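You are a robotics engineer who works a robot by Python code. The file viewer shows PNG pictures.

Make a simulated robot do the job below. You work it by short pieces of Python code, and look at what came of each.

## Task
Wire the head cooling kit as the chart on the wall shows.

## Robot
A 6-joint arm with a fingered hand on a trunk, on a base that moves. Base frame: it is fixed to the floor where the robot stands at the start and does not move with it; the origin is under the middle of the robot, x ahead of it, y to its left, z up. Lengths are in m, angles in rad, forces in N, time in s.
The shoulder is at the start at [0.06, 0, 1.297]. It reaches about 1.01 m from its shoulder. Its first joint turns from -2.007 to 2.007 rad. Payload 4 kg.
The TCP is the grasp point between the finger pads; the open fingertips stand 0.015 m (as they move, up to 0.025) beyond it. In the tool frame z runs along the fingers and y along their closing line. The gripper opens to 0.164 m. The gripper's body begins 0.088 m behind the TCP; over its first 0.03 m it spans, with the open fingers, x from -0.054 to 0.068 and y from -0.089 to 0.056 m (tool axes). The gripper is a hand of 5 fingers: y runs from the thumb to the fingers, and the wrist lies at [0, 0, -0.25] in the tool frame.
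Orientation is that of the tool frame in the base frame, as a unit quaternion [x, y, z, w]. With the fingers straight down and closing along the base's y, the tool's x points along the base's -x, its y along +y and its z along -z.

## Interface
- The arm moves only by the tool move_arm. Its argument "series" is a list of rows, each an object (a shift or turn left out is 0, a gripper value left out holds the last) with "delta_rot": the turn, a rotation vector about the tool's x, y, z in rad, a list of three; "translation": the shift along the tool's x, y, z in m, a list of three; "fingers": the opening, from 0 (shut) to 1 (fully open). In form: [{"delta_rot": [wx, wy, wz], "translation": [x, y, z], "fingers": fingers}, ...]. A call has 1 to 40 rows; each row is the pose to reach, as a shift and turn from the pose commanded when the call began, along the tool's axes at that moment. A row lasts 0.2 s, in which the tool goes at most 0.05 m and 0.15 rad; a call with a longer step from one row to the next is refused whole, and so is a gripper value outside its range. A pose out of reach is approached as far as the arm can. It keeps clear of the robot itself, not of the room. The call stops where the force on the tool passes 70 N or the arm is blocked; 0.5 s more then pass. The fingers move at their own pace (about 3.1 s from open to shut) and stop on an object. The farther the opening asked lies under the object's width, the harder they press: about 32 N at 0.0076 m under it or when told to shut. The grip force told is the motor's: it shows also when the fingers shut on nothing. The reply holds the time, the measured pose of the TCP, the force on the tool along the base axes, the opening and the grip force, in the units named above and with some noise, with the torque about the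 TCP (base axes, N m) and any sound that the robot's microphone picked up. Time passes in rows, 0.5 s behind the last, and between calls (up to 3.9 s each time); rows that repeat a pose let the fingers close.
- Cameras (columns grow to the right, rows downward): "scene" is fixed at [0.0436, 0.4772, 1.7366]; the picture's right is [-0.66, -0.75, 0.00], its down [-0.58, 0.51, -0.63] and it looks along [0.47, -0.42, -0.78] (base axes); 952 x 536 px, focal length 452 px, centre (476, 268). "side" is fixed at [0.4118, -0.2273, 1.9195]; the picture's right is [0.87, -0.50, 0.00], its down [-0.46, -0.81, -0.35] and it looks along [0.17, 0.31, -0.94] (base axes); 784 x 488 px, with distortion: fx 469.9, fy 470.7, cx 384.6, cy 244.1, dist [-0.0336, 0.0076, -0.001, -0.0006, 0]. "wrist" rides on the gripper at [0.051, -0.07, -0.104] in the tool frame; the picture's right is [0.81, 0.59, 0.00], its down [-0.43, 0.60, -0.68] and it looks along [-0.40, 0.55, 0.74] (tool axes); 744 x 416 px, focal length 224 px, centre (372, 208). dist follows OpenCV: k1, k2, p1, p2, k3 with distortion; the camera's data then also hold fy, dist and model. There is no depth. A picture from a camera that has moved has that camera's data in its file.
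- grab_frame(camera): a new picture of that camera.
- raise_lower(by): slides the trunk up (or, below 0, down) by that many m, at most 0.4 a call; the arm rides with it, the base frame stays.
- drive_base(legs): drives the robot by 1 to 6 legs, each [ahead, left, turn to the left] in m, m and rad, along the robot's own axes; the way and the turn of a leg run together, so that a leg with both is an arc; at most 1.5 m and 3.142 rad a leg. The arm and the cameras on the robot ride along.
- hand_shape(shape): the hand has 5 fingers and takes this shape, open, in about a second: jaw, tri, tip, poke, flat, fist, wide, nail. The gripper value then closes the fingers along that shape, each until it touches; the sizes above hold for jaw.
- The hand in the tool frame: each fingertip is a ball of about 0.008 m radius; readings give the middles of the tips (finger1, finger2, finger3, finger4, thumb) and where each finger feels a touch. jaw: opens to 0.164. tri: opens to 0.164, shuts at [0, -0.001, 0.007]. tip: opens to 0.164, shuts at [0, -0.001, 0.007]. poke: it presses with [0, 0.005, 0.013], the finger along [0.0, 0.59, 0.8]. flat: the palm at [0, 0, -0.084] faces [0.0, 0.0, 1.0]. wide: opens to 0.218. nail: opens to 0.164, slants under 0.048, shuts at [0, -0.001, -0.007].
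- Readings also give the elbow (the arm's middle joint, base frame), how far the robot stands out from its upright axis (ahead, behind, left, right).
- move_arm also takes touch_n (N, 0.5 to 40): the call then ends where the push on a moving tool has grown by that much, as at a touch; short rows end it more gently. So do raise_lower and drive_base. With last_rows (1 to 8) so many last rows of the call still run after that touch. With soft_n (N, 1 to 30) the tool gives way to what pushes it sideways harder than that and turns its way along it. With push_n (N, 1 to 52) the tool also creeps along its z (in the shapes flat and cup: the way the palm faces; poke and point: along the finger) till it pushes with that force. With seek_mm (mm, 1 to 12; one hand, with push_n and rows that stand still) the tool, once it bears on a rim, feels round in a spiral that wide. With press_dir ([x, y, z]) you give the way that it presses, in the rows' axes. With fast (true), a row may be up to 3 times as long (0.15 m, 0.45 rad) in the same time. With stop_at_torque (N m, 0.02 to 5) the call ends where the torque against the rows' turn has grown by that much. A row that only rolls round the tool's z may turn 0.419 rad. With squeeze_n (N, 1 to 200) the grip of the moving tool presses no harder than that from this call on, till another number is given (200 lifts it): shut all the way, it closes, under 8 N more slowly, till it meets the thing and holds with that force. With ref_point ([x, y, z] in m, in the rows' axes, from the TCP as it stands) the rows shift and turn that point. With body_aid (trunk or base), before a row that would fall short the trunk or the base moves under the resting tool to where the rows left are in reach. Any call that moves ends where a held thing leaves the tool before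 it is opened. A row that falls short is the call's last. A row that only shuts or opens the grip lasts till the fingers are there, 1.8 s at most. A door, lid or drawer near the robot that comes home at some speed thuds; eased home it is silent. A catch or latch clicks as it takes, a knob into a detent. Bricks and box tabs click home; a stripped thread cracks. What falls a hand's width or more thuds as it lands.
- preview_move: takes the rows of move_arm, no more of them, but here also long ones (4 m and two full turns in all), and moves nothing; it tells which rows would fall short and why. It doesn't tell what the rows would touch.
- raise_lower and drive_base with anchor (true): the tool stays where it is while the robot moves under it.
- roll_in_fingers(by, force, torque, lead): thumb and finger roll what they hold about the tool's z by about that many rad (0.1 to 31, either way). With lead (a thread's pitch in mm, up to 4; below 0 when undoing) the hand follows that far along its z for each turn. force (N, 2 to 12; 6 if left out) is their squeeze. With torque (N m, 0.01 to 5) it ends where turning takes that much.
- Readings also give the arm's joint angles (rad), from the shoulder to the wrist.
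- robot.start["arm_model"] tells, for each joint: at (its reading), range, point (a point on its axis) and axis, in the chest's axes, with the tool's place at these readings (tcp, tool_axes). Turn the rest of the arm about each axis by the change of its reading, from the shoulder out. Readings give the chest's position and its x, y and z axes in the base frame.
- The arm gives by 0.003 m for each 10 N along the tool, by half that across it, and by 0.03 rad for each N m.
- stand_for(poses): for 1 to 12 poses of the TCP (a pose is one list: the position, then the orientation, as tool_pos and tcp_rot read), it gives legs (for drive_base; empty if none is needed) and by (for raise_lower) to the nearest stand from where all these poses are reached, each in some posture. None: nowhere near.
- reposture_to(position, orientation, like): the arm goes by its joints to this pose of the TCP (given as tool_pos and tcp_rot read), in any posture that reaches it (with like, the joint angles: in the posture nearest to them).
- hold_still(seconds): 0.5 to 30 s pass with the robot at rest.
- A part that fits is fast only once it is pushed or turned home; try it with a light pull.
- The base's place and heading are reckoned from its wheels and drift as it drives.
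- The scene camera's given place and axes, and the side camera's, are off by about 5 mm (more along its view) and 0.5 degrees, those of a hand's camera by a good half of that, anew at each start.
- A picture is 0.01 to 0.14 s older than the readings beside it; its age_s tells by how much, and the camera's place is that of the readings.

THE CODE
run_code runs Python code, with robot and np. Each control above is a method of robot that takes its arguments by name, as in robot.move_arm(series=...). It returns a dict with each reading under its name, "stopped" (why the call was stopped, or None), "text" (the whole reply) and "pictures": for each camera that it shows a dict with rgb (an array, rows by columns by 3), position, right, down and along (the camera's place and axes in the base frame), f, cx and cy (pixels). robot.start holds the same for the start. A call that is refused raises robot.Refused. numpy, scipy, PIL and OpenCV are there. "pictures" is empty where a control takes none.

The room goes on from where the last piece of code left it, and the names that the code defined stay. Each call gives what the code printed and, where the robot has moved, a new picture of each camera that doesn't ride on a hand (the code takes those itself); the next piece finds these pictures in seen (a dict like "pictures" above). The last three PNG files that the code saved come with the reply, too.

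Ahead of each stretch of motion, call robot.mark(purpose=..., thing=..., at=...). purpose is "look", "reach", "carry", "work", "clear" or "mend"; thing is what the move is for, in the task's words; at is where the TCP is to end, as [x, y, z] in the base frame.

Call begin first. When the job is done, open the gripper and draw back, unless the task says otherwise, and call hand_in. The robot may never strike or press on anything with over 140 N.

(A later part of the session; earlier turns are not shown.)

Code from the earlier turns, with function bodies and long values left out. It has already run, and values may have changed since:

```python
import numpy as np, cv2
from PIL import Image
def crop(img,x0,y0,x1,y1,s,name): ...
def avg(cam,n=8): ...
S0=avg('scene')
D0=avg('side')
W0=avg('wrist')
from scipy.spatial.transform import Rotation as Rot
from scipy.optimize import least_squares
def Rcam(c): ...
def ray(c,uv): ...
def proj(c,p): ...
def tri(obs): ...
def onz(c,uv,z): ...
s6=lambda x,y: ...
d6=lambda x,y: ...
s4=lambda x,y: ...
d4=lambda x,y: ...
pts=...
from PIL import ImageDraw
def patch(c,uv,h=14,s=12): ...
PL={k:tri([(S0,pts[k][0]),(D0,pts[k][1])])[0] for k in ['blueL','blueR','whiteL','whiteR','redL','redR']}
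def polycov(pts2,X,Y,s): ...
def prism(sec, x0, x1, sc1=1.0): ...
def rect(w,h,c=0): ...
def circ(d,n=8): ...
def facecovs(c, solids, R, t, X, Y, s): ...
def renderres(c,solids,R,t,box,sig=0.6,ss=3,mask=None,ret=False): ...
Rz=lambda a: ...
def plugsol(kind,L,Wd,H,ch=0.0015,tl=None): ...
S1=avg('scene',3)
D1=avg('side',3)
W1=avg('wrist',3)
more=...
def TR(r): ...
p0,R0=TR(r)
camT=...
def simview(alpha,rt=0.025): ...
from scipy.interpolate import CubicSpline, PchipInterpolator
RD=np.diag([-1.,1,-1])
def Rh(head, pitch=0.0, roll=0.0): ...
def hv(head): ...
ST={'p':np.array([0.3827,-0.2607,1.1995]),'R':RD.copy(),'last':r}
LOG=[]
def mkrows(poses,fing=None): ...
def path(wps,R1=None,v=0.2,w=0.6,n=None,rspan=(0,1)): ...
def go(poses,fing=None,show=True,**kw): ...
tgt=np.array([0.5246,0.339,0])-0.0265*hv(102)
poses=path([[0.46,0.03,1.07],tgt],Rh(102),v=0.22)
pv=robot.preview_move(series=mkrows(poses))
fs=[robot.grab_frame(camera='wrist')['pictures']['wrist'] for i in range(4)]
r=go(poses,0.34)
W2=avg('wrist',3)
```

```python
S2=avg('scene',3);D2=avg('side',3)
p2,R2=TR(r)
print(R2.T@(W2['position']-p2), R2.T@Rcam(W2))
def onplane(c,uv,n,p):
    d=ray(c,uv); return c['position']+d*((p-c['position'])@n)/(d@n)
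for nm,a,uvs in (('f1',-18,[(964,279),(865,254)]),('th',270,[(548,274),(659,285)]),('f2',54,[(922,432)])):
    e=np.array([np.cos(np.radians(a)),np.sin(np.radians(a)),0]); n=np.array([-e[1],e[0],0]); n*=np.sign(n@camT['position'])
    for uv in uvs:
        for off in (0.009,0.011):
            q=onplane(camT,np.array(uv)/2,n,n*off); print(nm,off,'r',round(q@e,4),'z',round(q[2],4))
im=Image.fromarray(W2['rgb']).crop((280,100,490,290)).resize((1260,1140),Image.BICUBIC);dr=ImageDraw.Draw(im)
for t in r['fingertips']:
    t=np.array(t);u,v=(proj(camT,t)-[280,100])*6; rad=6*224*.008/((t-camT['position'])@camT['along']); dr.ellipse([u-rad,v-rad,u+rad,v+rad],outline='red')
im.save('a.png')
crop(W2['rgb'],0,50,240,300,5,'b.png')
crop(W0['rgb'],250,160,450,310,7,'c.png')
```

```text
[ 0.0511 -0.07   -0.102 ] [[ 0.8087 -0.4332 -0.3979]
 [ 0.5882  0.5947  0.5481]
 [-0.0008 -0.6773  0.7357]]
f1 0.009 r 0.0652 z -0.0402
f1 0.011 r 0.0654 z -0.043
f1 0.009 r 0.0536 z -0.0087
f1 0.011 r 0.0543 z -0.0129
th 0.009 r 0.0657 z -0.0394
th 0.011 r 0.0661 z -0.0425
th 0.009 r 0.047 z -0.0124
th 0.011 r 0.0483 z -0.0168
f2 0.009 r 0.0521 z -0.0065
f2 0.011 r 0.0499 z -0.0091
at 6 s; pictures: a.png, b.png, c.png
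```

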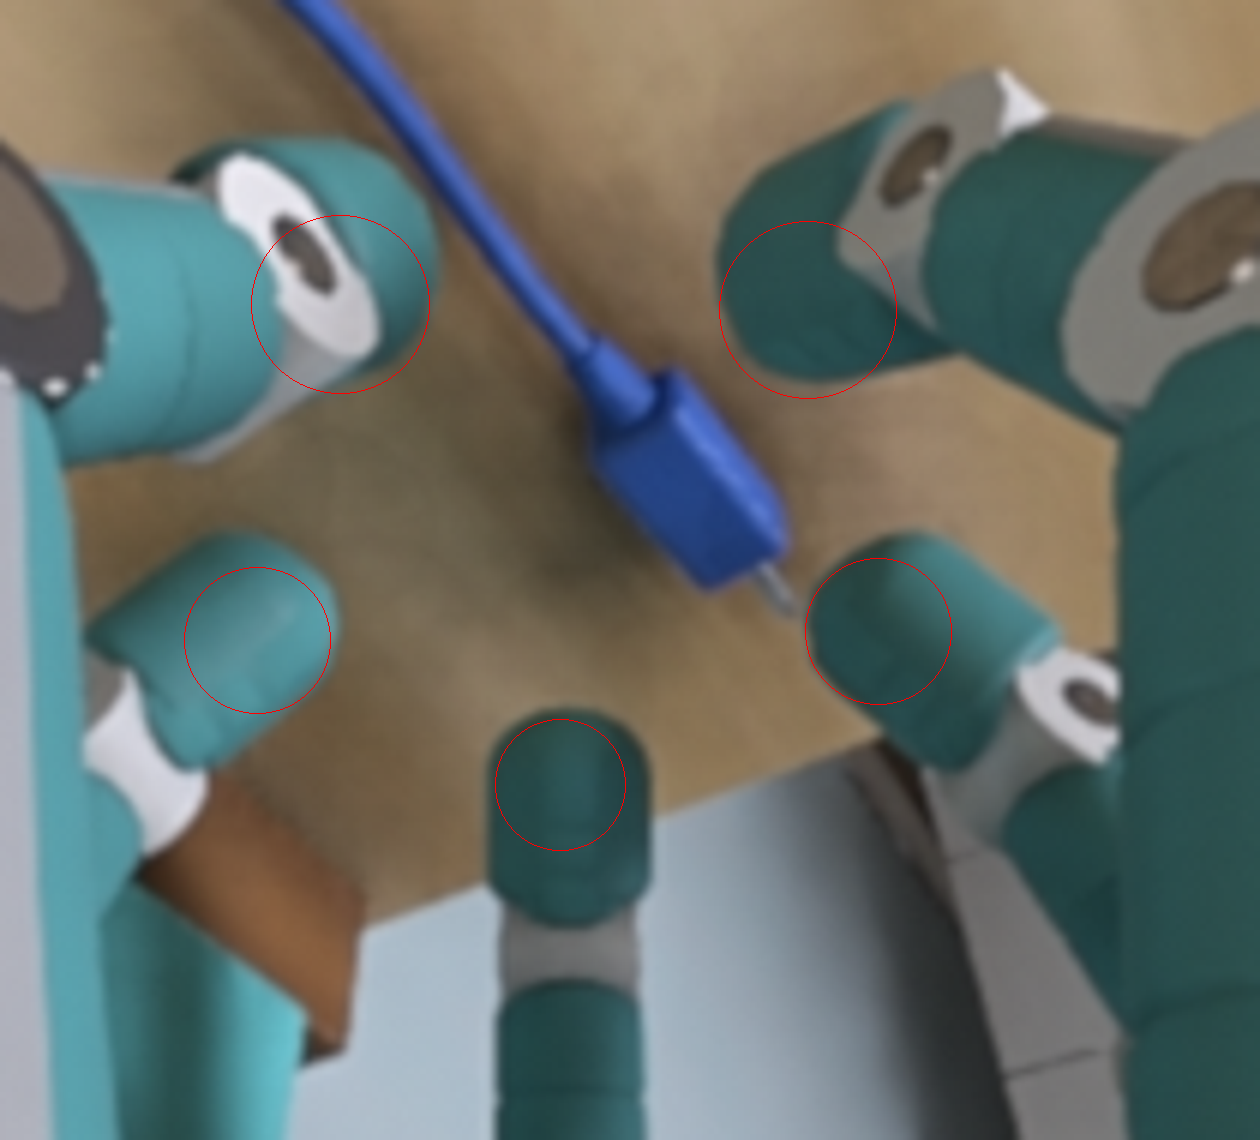

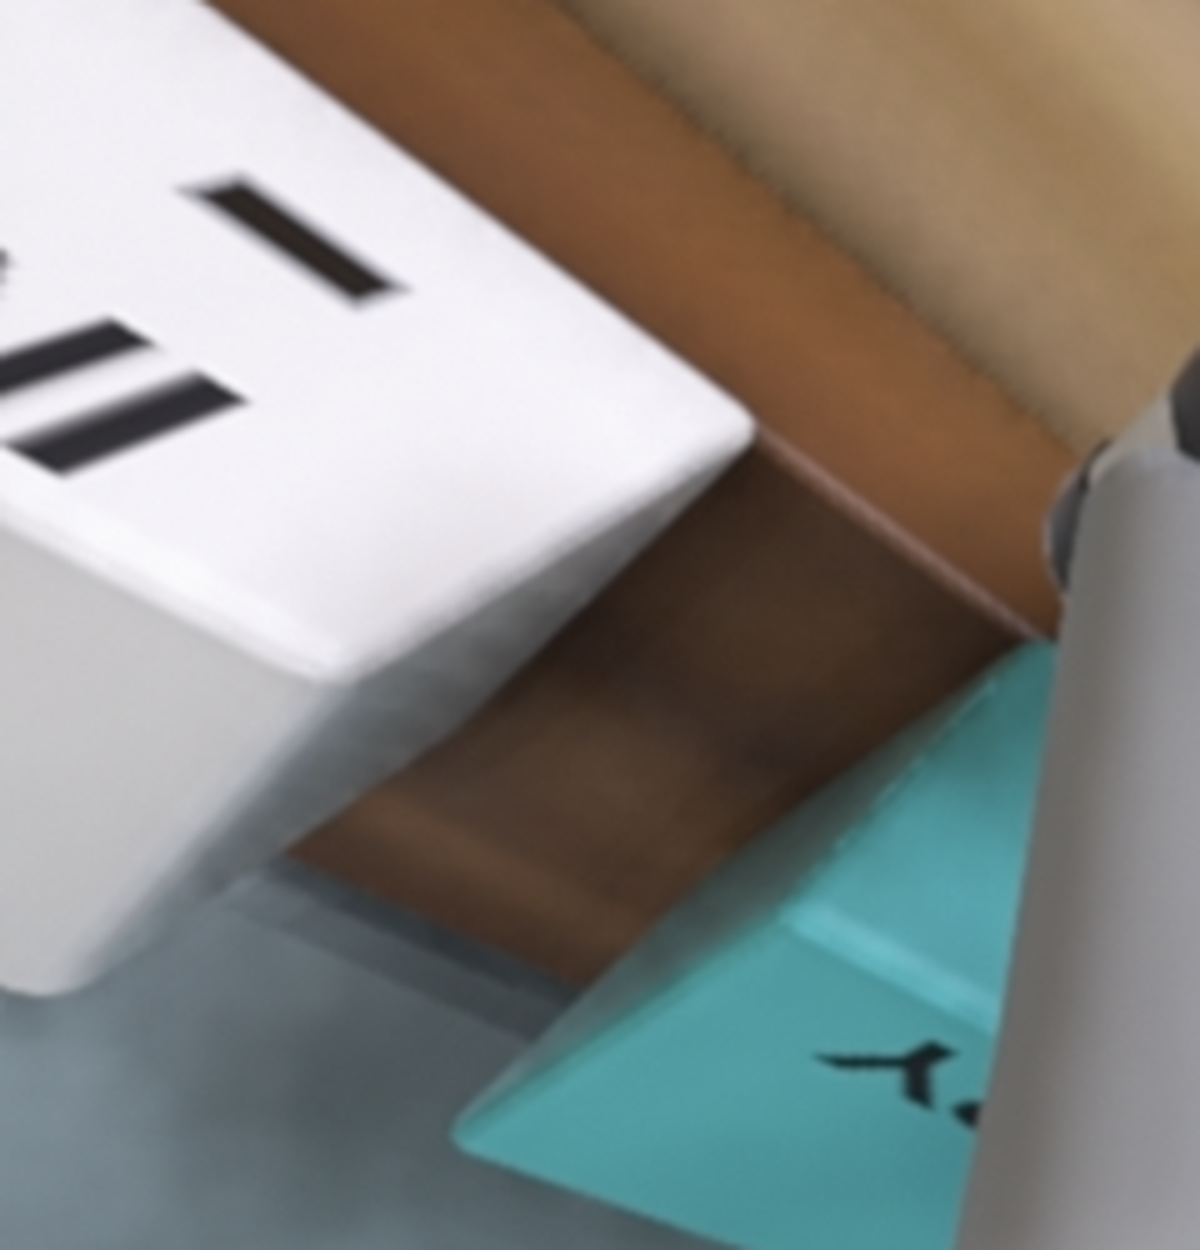

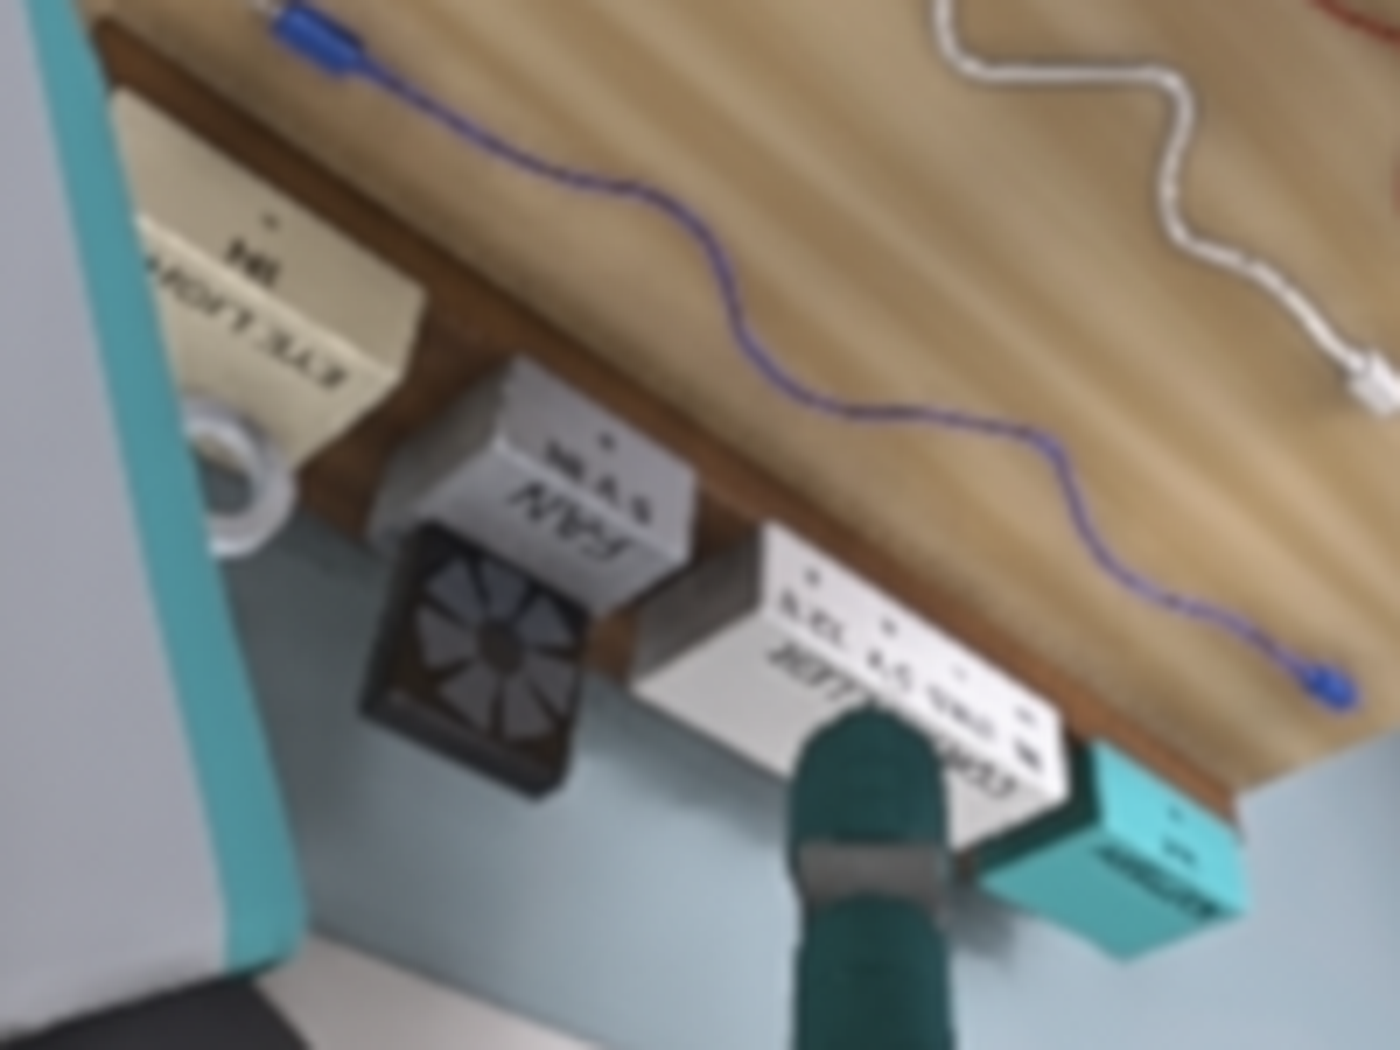

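```python
w7=lambda x,y:np.array([250+x/7,160+y/7]); w5=lambda x,y:np.array([x/5,50+y/5])
OBS=[]  # (camkey, cam, point name, uv, sigma)
def add(key,c,d,sig):
    for k,uv in d.items(): OBS.append((key,c,k,np.array(uv,float),sig))
for k,(a,b) in pts.items():
    if k in PL: continue
    add('S',S0,{k:a},.6); add('D',D0,{k:b},.6)
add('S',S0,{'sBAT':s6(389,1007),'sIN':s6(629,813),'sEYES':s6(716,741),'s5':s6(803,672),'s12':s6(883,606),'sFAN':s6(1067,459),'sEYE':s6(1282,284)},.3)
add('S',S0,{'con_bfl':s6(580,873),'tab_fr':s4(1374,458)},.6)
add('D',D0,{'s12':d6(527,768),'s5':d6(460,686),'sIN':d6(318,516),'sFAN':d6(714,986)},.6)
add('D',D2,{'tab_fr':(382,468)},1.0)
add('W',W0,{'sEYE':w7(269,221),'sFAN':w7(607,440),'s12':w7(812,577),'s5':w7(889,627),'sEYES':w7(958,673),'sIN':w7(1026,716),'sBAT':w7(1175,815)},.3)
add('W',W0,{'eye_tfl':w7(393,376),'fan_tfr':w7(496,440),'fan_tfl':w7(680,563),'con_tfr':w7(762,608),'con_bfr':w7(765,520),'con_tbr':w7(634,684),'con_tfl':w7(1066,803),'bat_tfl':w7(1247,912),'bat_tbl':w7(1125,960),'bat_tbr':w7(980,878),'bat_bfr':w7(1090,738),'tab_fr':(369,28)},.7)
add('W',W2,{'sIN':w5(297,240)},.5)
add('W',W2,{'con_tfl':w5(338,678),'con_bfl':w5(757,425),'bat_tfr':w5(785,912),'bat_tbr':w5(450,1135)},2)
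DIM=(.028,.014,.013)
def fitplug(c,kind,p,head,h=12,free='uv',sig=0.45,mask=None,box=None,dim=None):
    dim=dim or DIM
    if box is None:
        x0,y0=np.round(proj(c,p)).astype(int)-h; box=(x0,y0,x0+2*h,y0+2*h)
    sol=plugsol(kind,*dim,.001)
    def un(x):
        q=p+(Rcam(c)[:,:2]@x[:2]*1e-3 if free=='uv' else np.r_[x[:2],0]*1e-3)
        return Rz(np.radians(head+(x[2]*2 if len(x)>2 else 0))),q
    r=least_squares(lambda x:renderres(c,sol,*un(x+0),box,sig=sig,mask=mask),np.zeros(2 if free=='uv' else 3),loss='soft_l1',f_scale=10,max_nfev=20)
    return un(r.x)[1],head+(r.x[2]*2 if len(r.x)>2 else 0),box
HD={'blueL':102.3,'blueR':-77.5,'whiteL':97.7,'whiteR':-82.1,'redL':96.8,'redR':-82.7}
for k in PL:
    for key,c in (('S',S0),('D',D0),('W',W0)):
        if key=='W' and k=='redL': continue
        q,_,_=fitplug(c,k[:-1],PL[k]-[0,0,.002]+(np.array([0,0,0]) if key!='W' else Rcam(c)[:,1]*.005),HD[k]); add(key,c,{k:proj(c,q)},.25)
q0=onz(W2,(395,181),0.834)
q,_,_=fitplug(W2,'blue',q0,102.3,h=24,sig=0.7); add('W',W2,{'blueL':proj(W2,q)},.5)
def corr(c,e):
    Rc=Rcam(c); Rn=Rc@Rot.from_rotvec(e[3:]).as_matrix(); d=dict(c)
    d['position']=c['position']+Rc@e[:3]; d['right'],d['down'],d['along']=Rn.T; return d
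SOCK=['sBAT','sIN','sEYES','s5','s12','sFAN','sEYE']
def BA(verbose=True):
    names=sorted({o[2] for o in OBS}); 
    init={k:tri([(o[1],o[3]) for o in OBS if o[2]==k])[0] for k in names}
    wv=[]; 
    for o in OBS:
        if o[0]=='W' and not any(o[1] is w for w in wv): wv.append(o[1])
    def un(x):
        E={k:x[6*i:6*i+6]*1e-3 for i,k in enumerate('SDW')}; g=x[18:23]
        Pp={k:init[k]+x[23+3*i:26+3*i]*1e-3 for i,k in enumerate(names)}
        return E,g,Pp,x[23+3*len(names):].reshape(-1,3)*1e-3
    def f(x):
        E,g,Pp,dv=un(x); res=[]; cache={}
        for key,c,k,uv,s in OBS:
            if id(c) not in cache:
                cc=corr(c,E[key])
                if key=='W': cc['position']=cc['position']+dv[[i for i,w in enumerate(wv) if w is c][0]]
                cache[id(c)]=cc
            res+=list((proj(cache[id(c)],Pp[k])-uv)/s)
        for k,a in (('S',1),('D',1),('W',.6)): res+=list(E[k][:3]/(a*np.array([.003,.003,.006])))+list(E[k][3:]/(a*.006))
        res+=list(dv.ravel()/.0005)
        n=hv(7.4+g[0]*.1)
        for k in SOCK: res+=[(Pp[k]@n-(0.653+g[1]*1e-3))/.0002,(Pp[k][2]-(.879+g[2]*1e-3))/.0002]
        for k in names:
            if k in PL: res.append((Pp[k][2]-(.834+g[3]*1e-3))/.0003)
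            if k[3:5]=='_t' : res.append((Pp[k][2]-(.911+g[4]*1e-3))/.0007)
            if k[:3] in('bat','con','fan','eye') and k[5]=='f': res.append((Pp[k]@n-(0.6535+g[1]*1e-3))/.0007)
        return np.array(res)
    r=least_squares(f,np.zeros(23+3*len(names)+3*len(wv)),loss='soft_l1',f_scale=2)
    E,g,Pp,dv=un(r.x); C=np.linalg.inv(r.jac.T@r.jac)
    if verbose:
        print('cost',r.cost,len(r.fun)); print({k:v*1e3 for k,v in E.items()}); print('psi',7.4+g[0]*.1,'d',.653+g[1]*1e-3,'zs',.879+g[2]*1e-3,'zplug',.834+g[3]*1e-3,'ztop',.911+g[4]*1e-3,'sd',np.sqrt(np.diag(C))[12:23]); print('dv',dv*1e3)
        for k in SOCK+list(PL)+['tab_fl','tab_fr']: print(k,Pp[k])
    return E,g,Pp
E,g,PP=BA()
cW=corr(W2,E['W'])
for uv in [(378,160),(366,145),(352,125),(340,108),(325,92),(305,77),(280,58),(255,40)]:
    q=onz(cW,uv,.831); d=q-PP['blueL']; print(uv,'along',round(d@hv(102.3),4),'left',round(d@hv(192.3),4))
```

```text
cost 35.39975029938196 247
{'S': array([ 1.1481, -0.2902,  2.0789,  8.4462,  0.4094, -3.751 ]), 'D': array([-0.4399,  1.0203, -3.7171,  1.9145, -1.9549,  6.1124]), 'W': array([-0.3279,  0.446 ,  2.2667, -2.8737,  3.7648, -0.9451])}
psi 7.385701707897197 d 0.6485186367427961 zs 0.8953924859879002 zplug 0.8531701443159505 ztop 0.9255437219172953 sd [1.6377 1.646  2.7981 1.503  1.6848 2.5406 1.4213 2.1737 2.5805 2.584  2.5702]
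dv [[-0.0965 -0.025  -0.1606]
 [ 0.1344  0.0831  0.1531]]
sBAT [0.6117 0.3254 0.8954]
sIN [0.6267 0.2098 0.8954]
sEYES [0.6326 0.1646 0.8954]
s5 [0.6386 0.1181 0.8954]
s12 [0.6445 0.0729 0.8954]
sFAN [ 0.6587 -0.0373  0.8953]
sEYE [ 0.6775 -0.1816  0.8954]
blueL [0.5227 0.3345 0.853 ]
blueR [ 0.6388 -0.2082  0.8532]
whiteL [0.4207 0.1494 0.8531]
whiteR [ 0.4716 -0.2421  0.8531]
redL [0.3262 0.3205 0.8532]
redR [ 0.3743 -0.1006  0.8534]
tab_fl [0.2675 0.3656 0.8448]
tab_fr [ 0.3552 -0.3072  0.8431]
(378, 160) along -0.011 left -0.0073
(366, 145) along -0.0275 left -0.0071
(352, 125) along -0.0462 left -0.0058
(340, 108) along -0.0605 left -0.0048
(325, 92) along -0.0741 left -0.006
(305, 77) along -0.0881 left -0.01
(280, 58) along -0.1042 left -0.0146
(255, 40) along -0.1185 left -0.0191
at 6 s; pictures: none, as the robot has not moved
```

```python
def overlay(c,solids,R,t,box,s=10,name='a.png',extra=[],save=True):
    x0,y0,x1,y1=box
    im=Image.fromarray(c['rgb']).crop(box).resize(((x1-x0)*s,(y1-y0)*s),Image.BICUBIC);dr=ImageDraw.Draw(im)
    for F in solids:
        for f in F:
            w=f@R.T+t; n=np.cross(w[1]-w[0],w[2]-w[1])
            if n@(c['position']-w[0])>0:
                uv=(proj(c,w)-[x0,y0])*s; dr.line([tuple(k) for k in np.vstack([uv,uv[:1]])],fill=(0,255,0))
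    for p in extra:
        u,v=(proj(c,np.array(p))-[x0,y0])*s; dr.line([u-8,v,u+8,v],fill='yellow');dr.line([u,v-8,u,v+8],fill='yellow')
    if save: im.save(name)
    return im
def plugsol2(kind,L,Wd,H,tl,bl=.010,bd=.007,ch=.001,cab=True):
    body=prism(rect(Wd,H,ch),-L/2,L/2)
    tip={'white':prism(rect(.0084,.003),L/2,L/2+tl),'blue':prism(circ(.0035,6),L/2,L/2+tl),'red':prism(circ(.0055,6),L/2,L/2+tl)}[kind]
    boot=prism(circ(bd*.85,8),-L/2-bl,-L/2,1/.85)
    return [body,tip,boot]+([prism(circ(.004,6),-L/2-bl-.012,-L/2-bl)] if cab else [])
box=(372,150,414,205)
def un(x): return cW,plugsol2('blue',*(np.array([27.5,13.5,12.5,13.5,10,7])+x[:6])*1e-3),Rz(np.radians(102.3+2*x[6])),PP['blueL']+np.r_[x[7:9],0]*1e-3,box
rr=least_squares(lambda x:renderres(*un(x),sig=0.6),np.zeros(9),loss='soft_l1',f_scale=10,max_nfev=25)
print(np.array([27.5,13.5,12.5,13.5,10,7])+rr.x[:6],102.3+2*rr.x[6],un(rr.x)[3])
overlay(*un(rr.x),s=18)
for uv in [(378,160),(366,145),(352,125),(340,108),(325,92),(305,77),(280,58),(255,40)]:
    q=onz(cW,uv,.850); d=q-PP['blueL']; print(uv,'along',round(d@hv(102.3),4),'left',round(d@hv(192.3),4))
N=hv(7.39); Lf=hv(97.39)
for uv in [(178,188),(242,173),(410,289),(357,308)]:
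    q=onplane(cW,w5(*uv),N,PP['sIN'])-PP['sIN']; print(q@Lf*1e3,q[2]*1e3)
fw=robot.grab_frame(camera='wrist')['pictures']['wrist']; print(fw['position']-W2['position'])
```

```text
[25.8179 12.9935 12.8668 13.8776 10.259   7.5355] 102.60353940959074 [0.5226 0.3342 0.853 ]
(378, 160) along -0.0204 left -0.0011
(366, 145) along -0.035 left -0.0009
(352, 125) along -0.0515 left 0.0003
(340, 108) along -0.0641 left 0.0011
(325, 92) along -0.0762 left 0.0001
(305, 77) along -0.0885 left -0.0035
(280, 58) along -0.1027 left -0.0075
(255, 40) along -0.1154 left -0.0115
-5.339209638507472 2.048709852880082
-5.245398007878441 -2.5391643059483604
5.40444101707724 -2.6227512025597255
5.370873153208792 1.9940435445551241
[0. 0. 0.]
at 6 s; pictures: a.png
```

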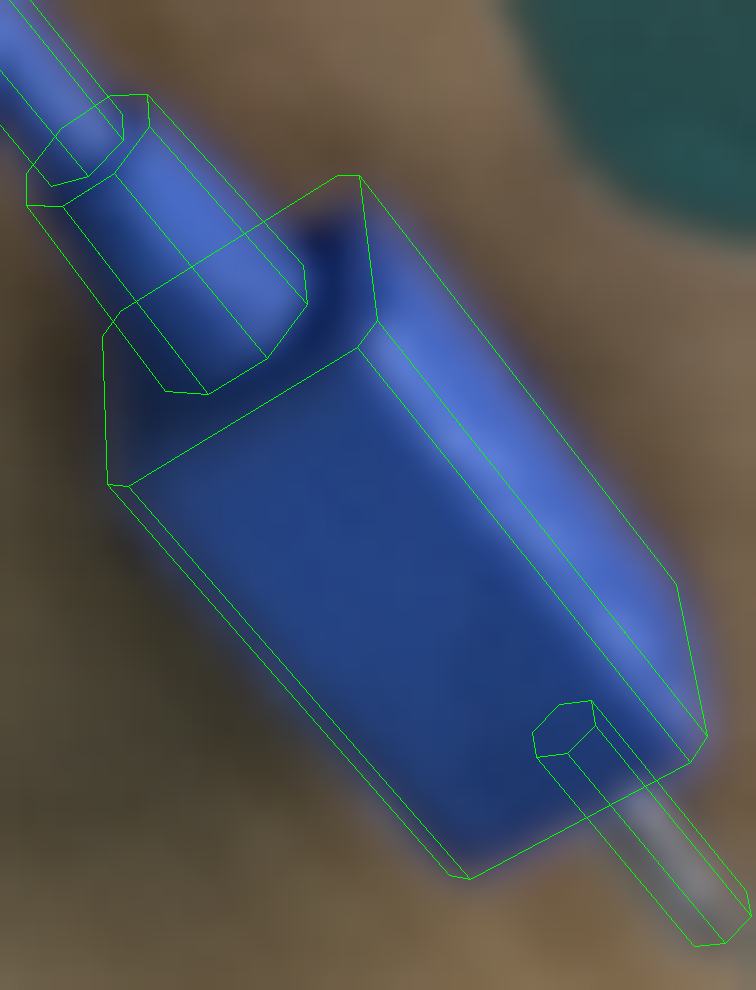

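```python
MOUNT=np.array([0.051,-0.07,-0.104]); RM=R2.T@Rcam(W2)
def tcpcam(c):
    R=Rcam(c)@RM.T; return c['position']-R@MOUNT,R
def wrist(n=3):
    c=avg('wrist',n); return c
pt,Rt=tcpcam(W2); print(pt,p2)
pc=np.array([0.5226,0.3342,0.853])
pinch=pc-0.007*hv(102.6)+0.0023*hv(192.6)
T=pinch-0.0187*hv(97); T[2]=0.8465+0.008+0.0065
off=ST['p']-pt
robot.mark(purpose='reach',thing='blue lead, left plug',at=T.tolist())
a=T+off+[0,0,0.006]
poses=path([a+[0,0,0.008],a],Rh(97),n=6)+[(a-[0,0,0.001*i],Rh(97)) for i in range(1,12)]
r=go(poses,0.34,touch_n=2.0)
W3=wrist(); print(tcpcam(W3)[0],T)
c3=corr(W3,E['W']); pt,Rt=tcpcam(W3)
def tipsview(c,r,name='a.png',box=(280,100,490,290),s=6,solids=[],R=np.eye(3),t=np.zeros(3),extra=[]):
    cc=corr(c,E['W']); pt,Rt=tcpcam(c)
    im=overlay(cc,solids,R,t,box,s,save=False,extra=extra);dr=ImageDraw.Draw(im)
    for k in r['fingertips']:
        k=pt+Rt@np.array(k);u,v=(proj(cc,k)-box[:2])*s; rad=s*224*.008/((k-cc['position'])@cc['along']); dr.ellipse([u-rad,v-rad,u+rad,v+rad],outline='red')
    im.save(name)
BLUE=plugsol2('blue',.026,.013,.013,.014,.0102,.0075)
tipsview(W3,r,solids=BLUE,R=Rz(np.radians(102.6)),t=pc)
```

```text
[0.5322 0.3125 0.8908] [0.5323 0.3125 0.8928]
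time_s: 9.8
tool_pos: [0.5238, 0.3093, 0.865]
tcp_rot: [-0.062, 0.998, -0.001, 0.0]
force: [-0.1, 0.1, 0.6]
torque: [0.04, -0.01, -0.04]
width: 0.0559
finger_force: 0.1
shape: jaw
fingertips: [[0.034, -0.0106, 0.0067], [0.0215, 0.0282, 0.0062], [-0.0214, 0.0281, 0.0061], [-0.034, -0.0113, 0.0056], [0.0003, -0.0359, 0.0065]]
touch: [-, -, [-0.0177, 0.029, 0.0147], -, -]
joint angles: [-0.588, 1.016, 0.0, 1.607, -0.003, 0.515, -1.105]
elbow: [0.3289, 0.1792, 1.4467]
joints allow a turn about the tool's z of: [4.014, -1.92]
trunk travel left (down, up): [-0.825, 0.165]
robot x, y, heading: [0.0018, -0.0023, -0.0]
stands out: [0.599, 0.308, 0.38, 0.308]
chest position: [0.0022, 0.0026, 1.2968]
chest axes: [[1.0, 0.0, -0.0016], [0.0, 1.0, -0.0022], [0.0016, 0.0022, 1.0]]
stopped in row 14: the force on the tool changed by as much as was asked; the commanded pose now lies on the row's line, as far along as the tool got
cmd err mm [1.7371 0.3917 4.8377] rot err deg [-0.1144 -0.007   0.1098]
[0.522  0.3076 0.863 ] [0.5242 0.3083 0.861 ]
at 10 s; pictures: scene, side, a.png
```

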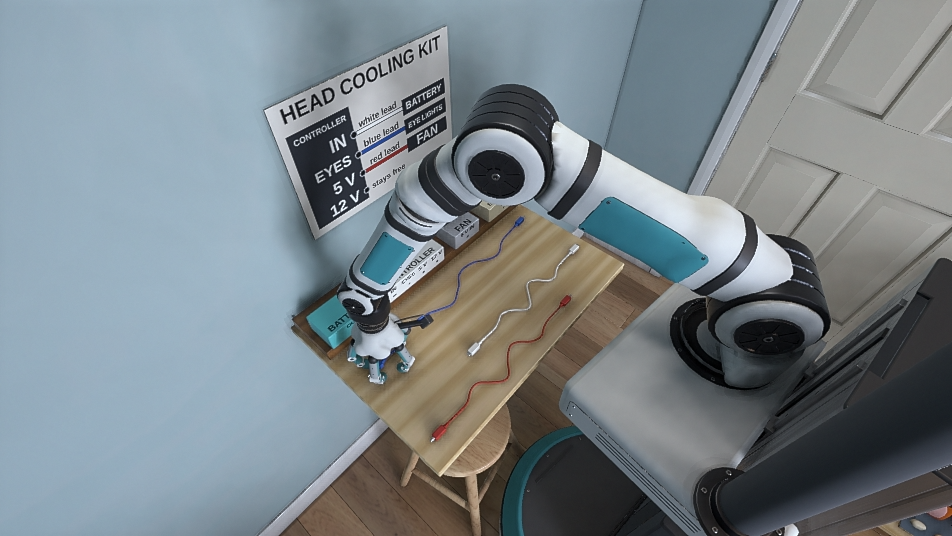

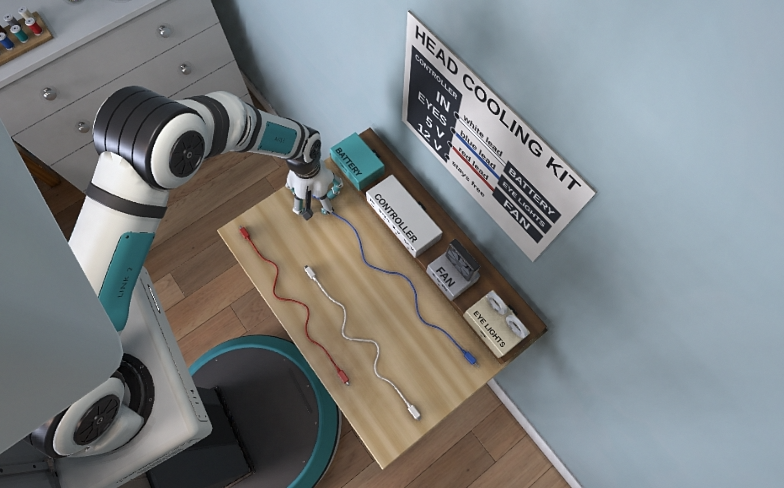

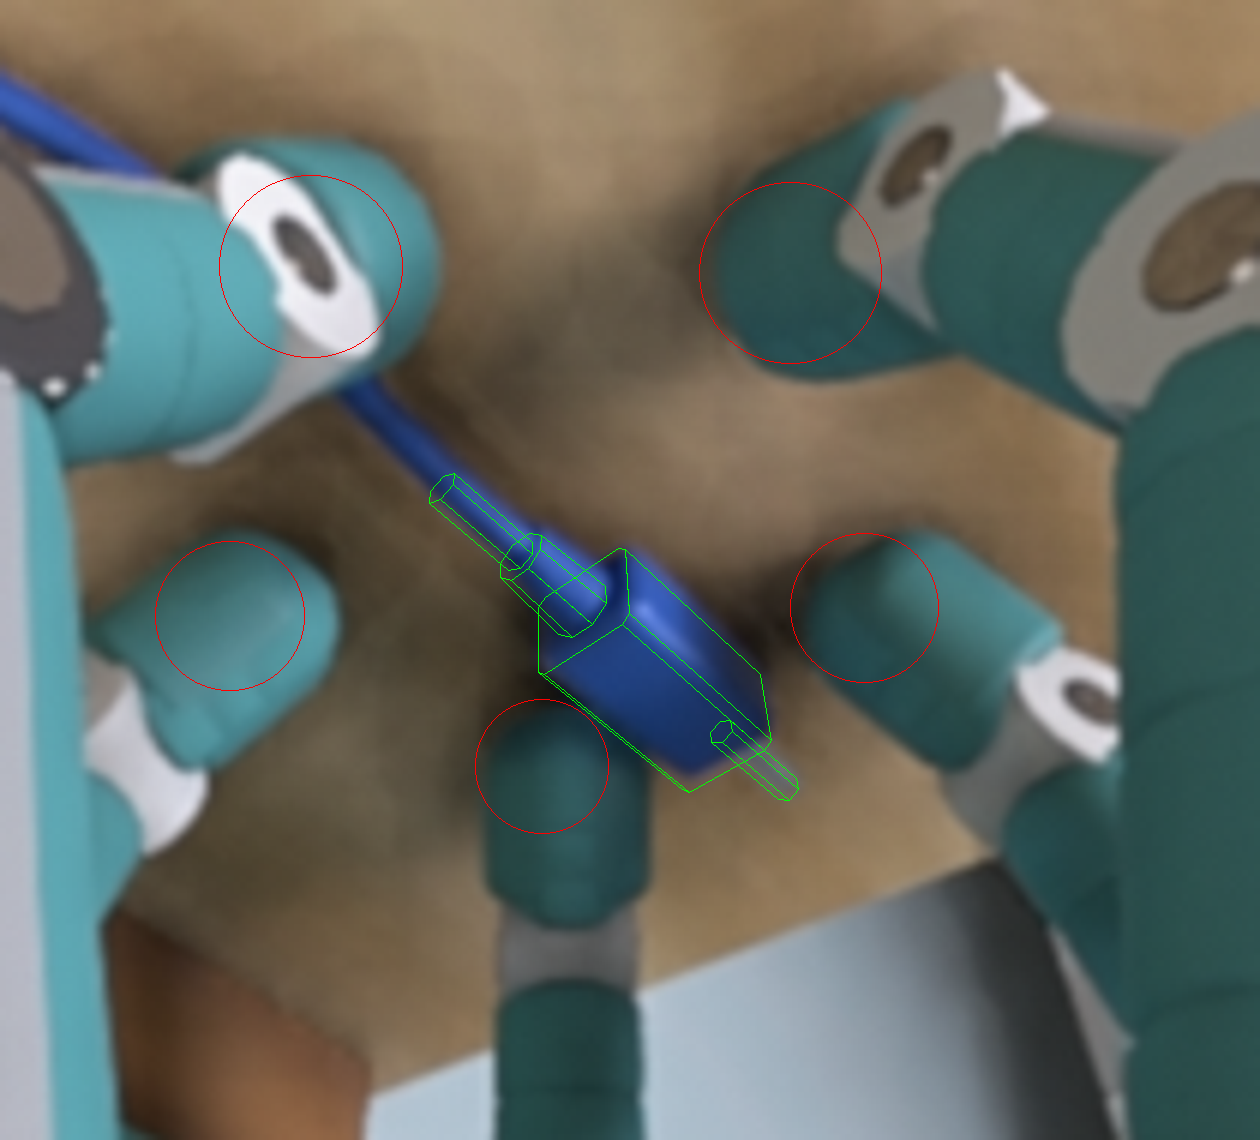

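```python
p3,R3=TR(r)
def darkblob(c,uv,h=14,thr=None):
    x0,y0=int(uv[0])-h,int(uv[1])-h; x0=max(x0,0);y0=max(y0,0)
    g=c['rgb'][y0:y0+2*h,x0:x0+2*h].astype(float).mean(2); bg=np.percentile(g,75); lo=g.min()
    w=np.clip((bg-g-0.12*(bg-lo)),0,None)
    from scipy.ndimage import label
    lab,n=label(w>0); yy,xx=np.mgrid[:g.shape[0],:g.shape[1]]
    best=min(range(1,n+1),key=lambda i:(np.hypot(xx[lab==i].mean()+x0-uv[0],yy[lab==i].mean()+y0-uv[1]) if w[lab==i].max()>0.4*(bg-lo) else 1e9))
    w=w*(lab==best); return np.array([x0+.5+(w*xx).sum()/w.sum(),y0+.5+(w*yy).sum()/w.sum()])
print(proj(c3,PP['sIN']))
crop(W3['rgb'],0,0,744,416,2,'c.png')
for W,pp in ((W2,pc),(W3,pc)):
    cc=corr(W,E['W']); x0,y0=np.round(proj(cc,pc)).astype(int)
    box=(x0-28,y0-28,x0+22,y0+22)
    yy,xx=np.mgrid[box[1]:box[3],box[0]:box[2]]; I=W['rgb'][box[1]:box[3],box[0]:box[2]].astype(int)
    m=~((I[...,1]>I[...,0]+8)&(I[...,2]<I[...,1]+25)); m=cv2.erode(m.astype(np.uint8),np.ones((3,3)))
    un=lambda x:(cc,BLUE,Rz(np.radians(102.6+2*x[3])),pc+x[:3]*1e-3,box)
    rr=least_squares(lambda x:renderres(*un(x),sig=0.6,mask=m),np.zeros(4),loss='soft_l1',f_scale=8,max_nfev=25)
    print(un(rr.x)[3],102.6+2*rr.x[3],proj(cc,un(rr.x)[3])); W['plug_uv']=proj(cc,un(rr.x)[3])
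for hyp in ('cam','tool'):
    a=corr(W2,E['W']);b=corr(W3,E['W'])
    if hyp=='tool': b['position']=b['position']+(p3-tcpcam(W3)[0])-(p2-tcpcam(W2)[0])
    print(hyp,tri([(a,W2['plug_uv']),(b,W3['plug_uv'])]),onz(a,W2['plug_uv'],.8548),onz(b,W3['plug_uv'],.8548))
```

```text
[  5.1664 177.4914]
[0.5228 0.3352 0.8515] 102.9869706949448 [394.6272 179.7469]
[0.5235 0.3359 0.8491] 101.12635932713482 [388.6814 210.4687]
cam (array([0.5236, 0.3371, 0.8482]), [array([-0.5, -0.3]), array([0.5, 0.3])]) [0.5222 0.3329 0.8548] [0.5214 0.3309 0.8548]
tool (array([0.5219, 0.3305, 0.8576]), [array([-0.5, -0.3]), array([0.5, 0.3])]) [0.5222 0.3329 0.8548] [0.5231 0.3326 0.8548]
at 10 s; pictures: c.png
```

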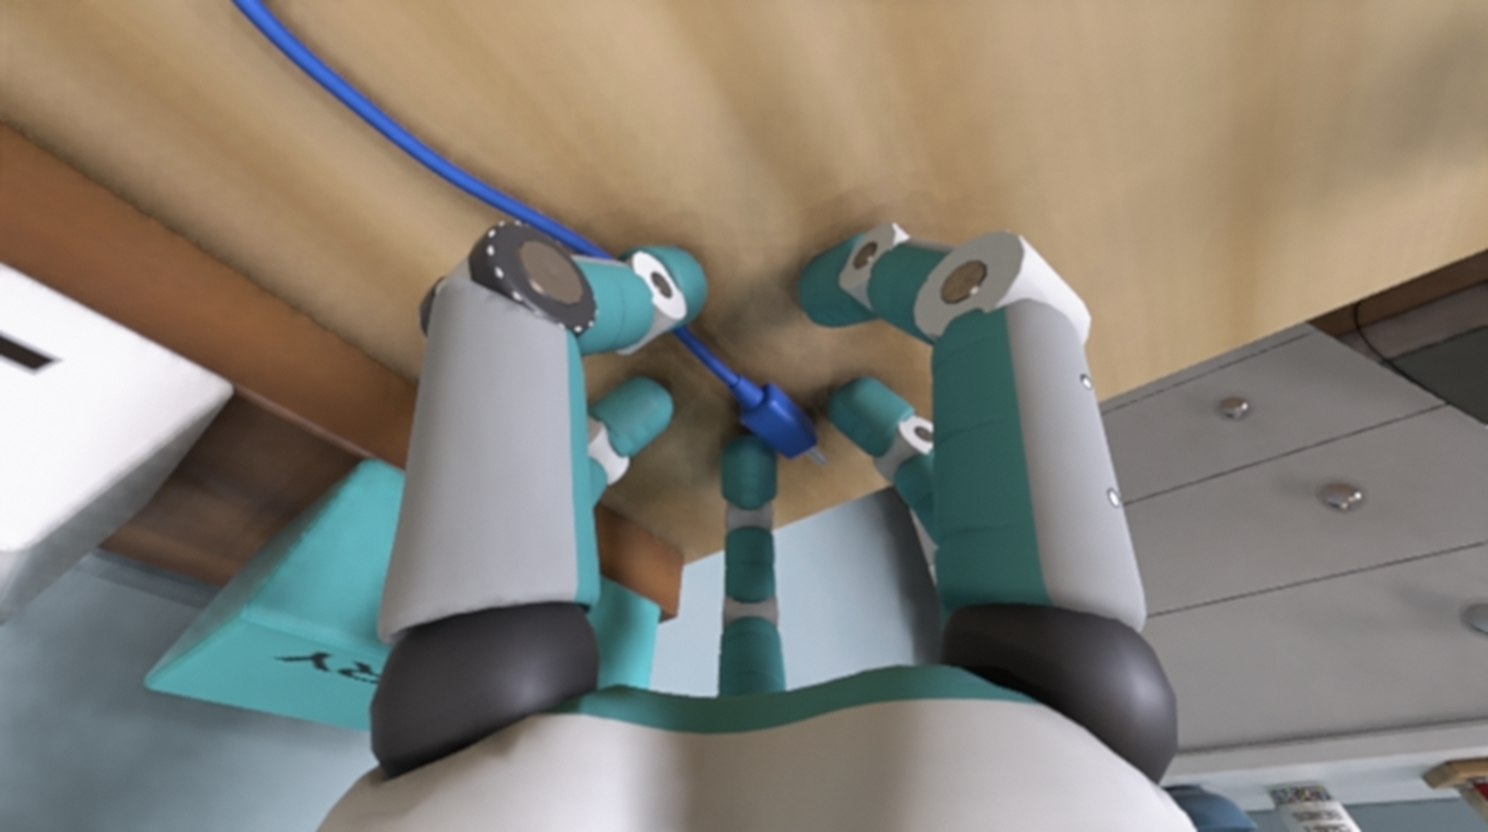

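```python
def refine(c,uv,w=3):
    g=cv2.cvtColor(c['rgb'],cv2.COLOR_RGB2GRAY); p=np.array([[uv]],np.float32)-.5
    cv2.cornerSubPix(g,p,(w,w),(-1,-1),(3,40,.001)); return p.ravel()+.5
pairs={'INa':(w5(410,289),(31,180)),'INb':(w5(357,308),(18.5,186)),'con_bfl':(w5(757,425),(116.5,195)),'bat_tbr':(w5(450,1135),(72.5,342)),'knob':((635,253),(671,248)),'tabedge':((604,157),(655,162))}
for hyp in ('cam','tool'):
    a=corr(W2,E['W']);b=corr(W3,E['W'])
    if hyp=='tool': b['position']=b['position']+(p3-tcpcam(W3)[0])-(p2-tcpcam(W2)[0])
    for k,(u,v) in pairs.items():
        if k[:2]=='IN': u,v=refine(W2,u),refine(W3,v)
        p,e=tri([(a,np.array(u)),(b,np.array(v))]); print(hyp,k,p,round(p@N,4),e)
# table texture: fit the shift between the two views
g2=cv2.cvtColor(W2['rgb'],cv2.COLOR_RGB2GRAY).astype(np.float32);g3=cv2.cvtColor(W3['rgb'],cv2.COLOR_RGB2GRAY).astype(np.float32)
print(R3.T@(W3['position']-p3),np.degrees(Rot.from_matrix(Rcam(W3)@RM.T@R3.T).as_rotvec()))
M=robot.start['arm_model']
def FK(r):
    q=np.array(r['joint angles'])-np.array(M['at']); p=np.array(M['tcp']); R=np.array(M['tool_axes']).T
    for i in range(6,-1,-1):
        Q=Rot.from_rotvec(np.array(M['axis'][i])*q[i]).as_matrix(); o=np.array(M['point'][i]); p=o+Q@(p-o); R=Q@R
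    C=np.array(r['chest axes']).T; return np.array(r['chest position'])+C@p, C@R
for rr_,W in ((robot.start,W0),(LOG[0],W2),(LOG[1],W3)):
    print(FK(rr_)[0],np.array(rr_['tool_pos']),tcpcam(W)[0],rr_['joint angles'])
```

```text
cam INa [0.6292 0.2142 0.8906] 0.6515 [array([-1.3, -1. ]), array([1.6, 0.8])]
cam INb [0.6288 0.2139 0.895 ] 0.6511 [array([-1.4, -1.1]), array([1.8, 0.9])]
cam con_bfl [0.6255 0.235  0.88  ] 0.6506 [array([-0.7, -0.6]), array([0.9, 0.5])]
cam bat_tbr [0.6998 0.277  0.9235] 0.7296 [array([-0.3, -0.1]), array([0.4, 0.1])]
cam knob [-0.0544  1.1593  0.5456] 0.0952 [array([0., 0.]), array([-0., -0.])]
cam tabedge [0.3761 0.3734 0.8534] 0.421 [array([ 9.3, -5.1]), array([-12. ,   6.2])]
tool INa [0.6258 0.2156 0.8933] 0.6484 [array([1.2, 0.9]), array([-1.5, -0.8])]
tool INb [0.6256 0.2153 0.8975] 0.6481 [array([1.2, 0.9]), array([-1.5, -0.7])]
tool con_bfl [0.6218 0.2358 0.8833] 0.647 [array([0.9, 0.7]), array([-1.1, -0.6])]
tool bat_tbr [0.6975 0.2772 0.9243] 0.7273 [array([1. , 0.4]), array([-1.1, -0.3])]
tool knob [-0.0253  1.1121  0.5682] 0.1179 [array([-0.4, -0. ]), array([0.5, 0. ])]
tool tabedge [0.3801 0.3703 0.8569] 0.4246 [array([ 7.4, -4.1]), array([-9.7,  5.1])]
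[ 0.053  -0.0713 -0.1021] [-0.0659 -0.0396 -0.0011]
[ 0.3829 -0.2621  1.1994] [ 0.3826 -0.2607  1.1995] [ 0.3831 -0.2634  1.199 ] [0.681, 0.061, 0.0, 2.112, 0.0, 0.969, -2.251]
[0.5317 0.313  0.8937] [0.5323 0.3125 0.8928] [0.5322 0.3125 0.8908] [-0.585, 0.97, 0.0, 1.602, -0.003, 0.567, -1.189]
[0.5233 0.3094 0.8668] [0.5238 0.3093 0.865 ] [0.522  0.3076 0.863 ] [-0.588, 1.016, 0.0, 1.607, -0.003, 0.515, -1.105]
at 10 s; pictures: none, as the robot has not moved
```

```python
CT=dict(camT); CT['position']=np.array([0.0505,-0.0725,-0.102]); CT['right'],CT['down'],CT['along']=RM.T
def toolcam(W): d=dict(CT); d['rgb']=W['rgb']; return d
q=onplane(CT,W3['plug_uv'],np.array([0,0,1.]),np.array([0,0,.0082])); print(q)
def tipsview(W,r,name='a.png',box=(280,100,490,290),s=6,solids=[],R=np.eye(3),t=np.zeros(3),extra=[]):
    cc=toolcam(W)
    im=overlay(cc,solids,R,t,box,s,save=False,extra=extra);dr=ImageDraw.Draw(im)
    for k in r['fingertips']:
        k=np.array(k);u,v=(proj(cc,k)-box[:2])*s; rad=s*224*.008/((k-cc['position'])@cc['along']); dr.ellipse([u-rad,v-rad,u+rad,v+rad],outline='red')
    im.save(name)
def Rplug(yaw=0,pitch=0,roll=0):
    # plug axes in the tool frame; yaw>0 to the left (+x), pitch>0 nose up (-z)
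    B=np.array([[0,1,0],[1,0,0],[0,0,-1.]]).T
    return B@Rz(np.radians(yaw))@Rot.from_rotvec([0,-np.radians(pitch),0]).as_matrix()@Rot.from_rotvec([np.radians(roll),0,0]).as_matrix()
tipsview(W3,r,solids=BLUE,R=Rplug(5),t=q)
```

```text
[-0.0013  0.0181  0.0082]
at 10 s; pictures: a.png
```

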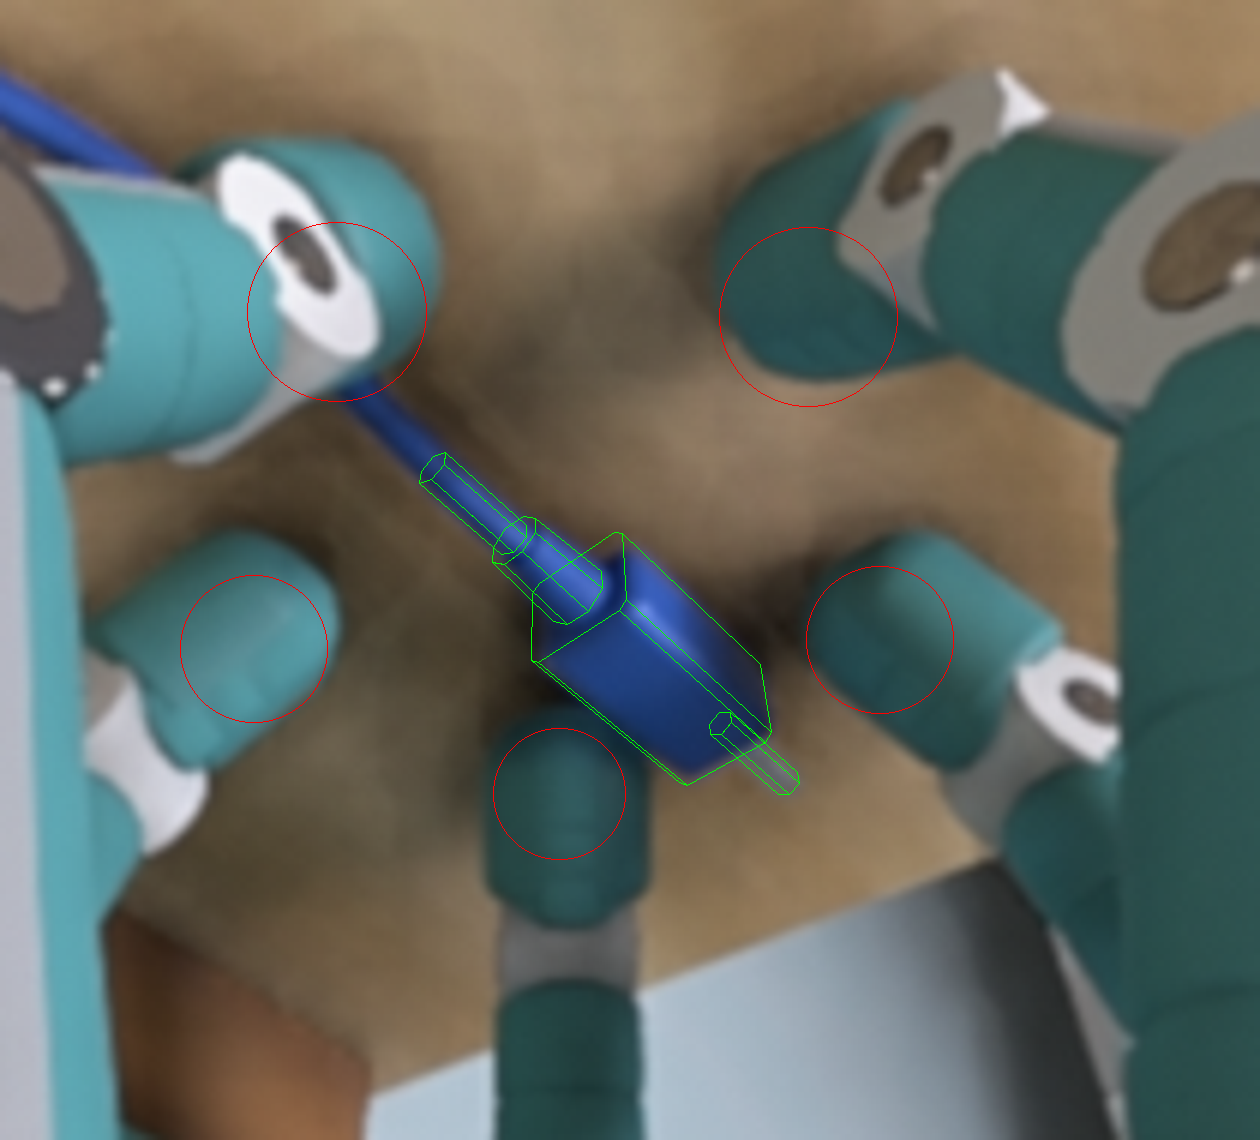

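```python
vis=np.array([(821,277),(891,618),(568,786),(255,617),(335,243)])/6+[280,100]
ang=np.radians([-18,54,126,198,270]); ideal=np.c_[.0357*np.cos(ang),.0357*np.sin(ang),np.full(5,.0065)]
C0=dict(CT); C0['position']=MOUNT.copy()
def f(x):
    c=corr(C0,x*1e-3); return np.r_[((proj(c,ideal)-vis)/0.8).ravel(),x[:3]/np.array([2,2,3.5]),(x[3:]-E['W'][3:]*1e3)/2.5]
rr=least_squares(f,np.zeros(6)); print(rr.x,rr.fun); CT=corr(C0,rr.x*1e-3); print(CT['position'])
q=onplane(CT,W3['plug_uv'],np.array([0,0,1.]),np.array([0,0,.0082])); print(q)
tipsview(W3,r,solids=BLUE,R=Rplug(5),t=q)
```

```text
[-2.7582  0.0681  5.8283 -1.6505  3.7071 -3.0614] [ 0.7343 -2.305   0.5634 -0.1339  0.1644 -2.5501 -1.2016 -0.2261 -0.6175  4.4415 -1.3791  0.0341  1.6652  0.4892 -0.0231 -0.8465]
[ 0.0464 -0.0684 -0.0998]
[-0.0041  0.0209  0.0082]
at 10 s; pictures: a.png
```

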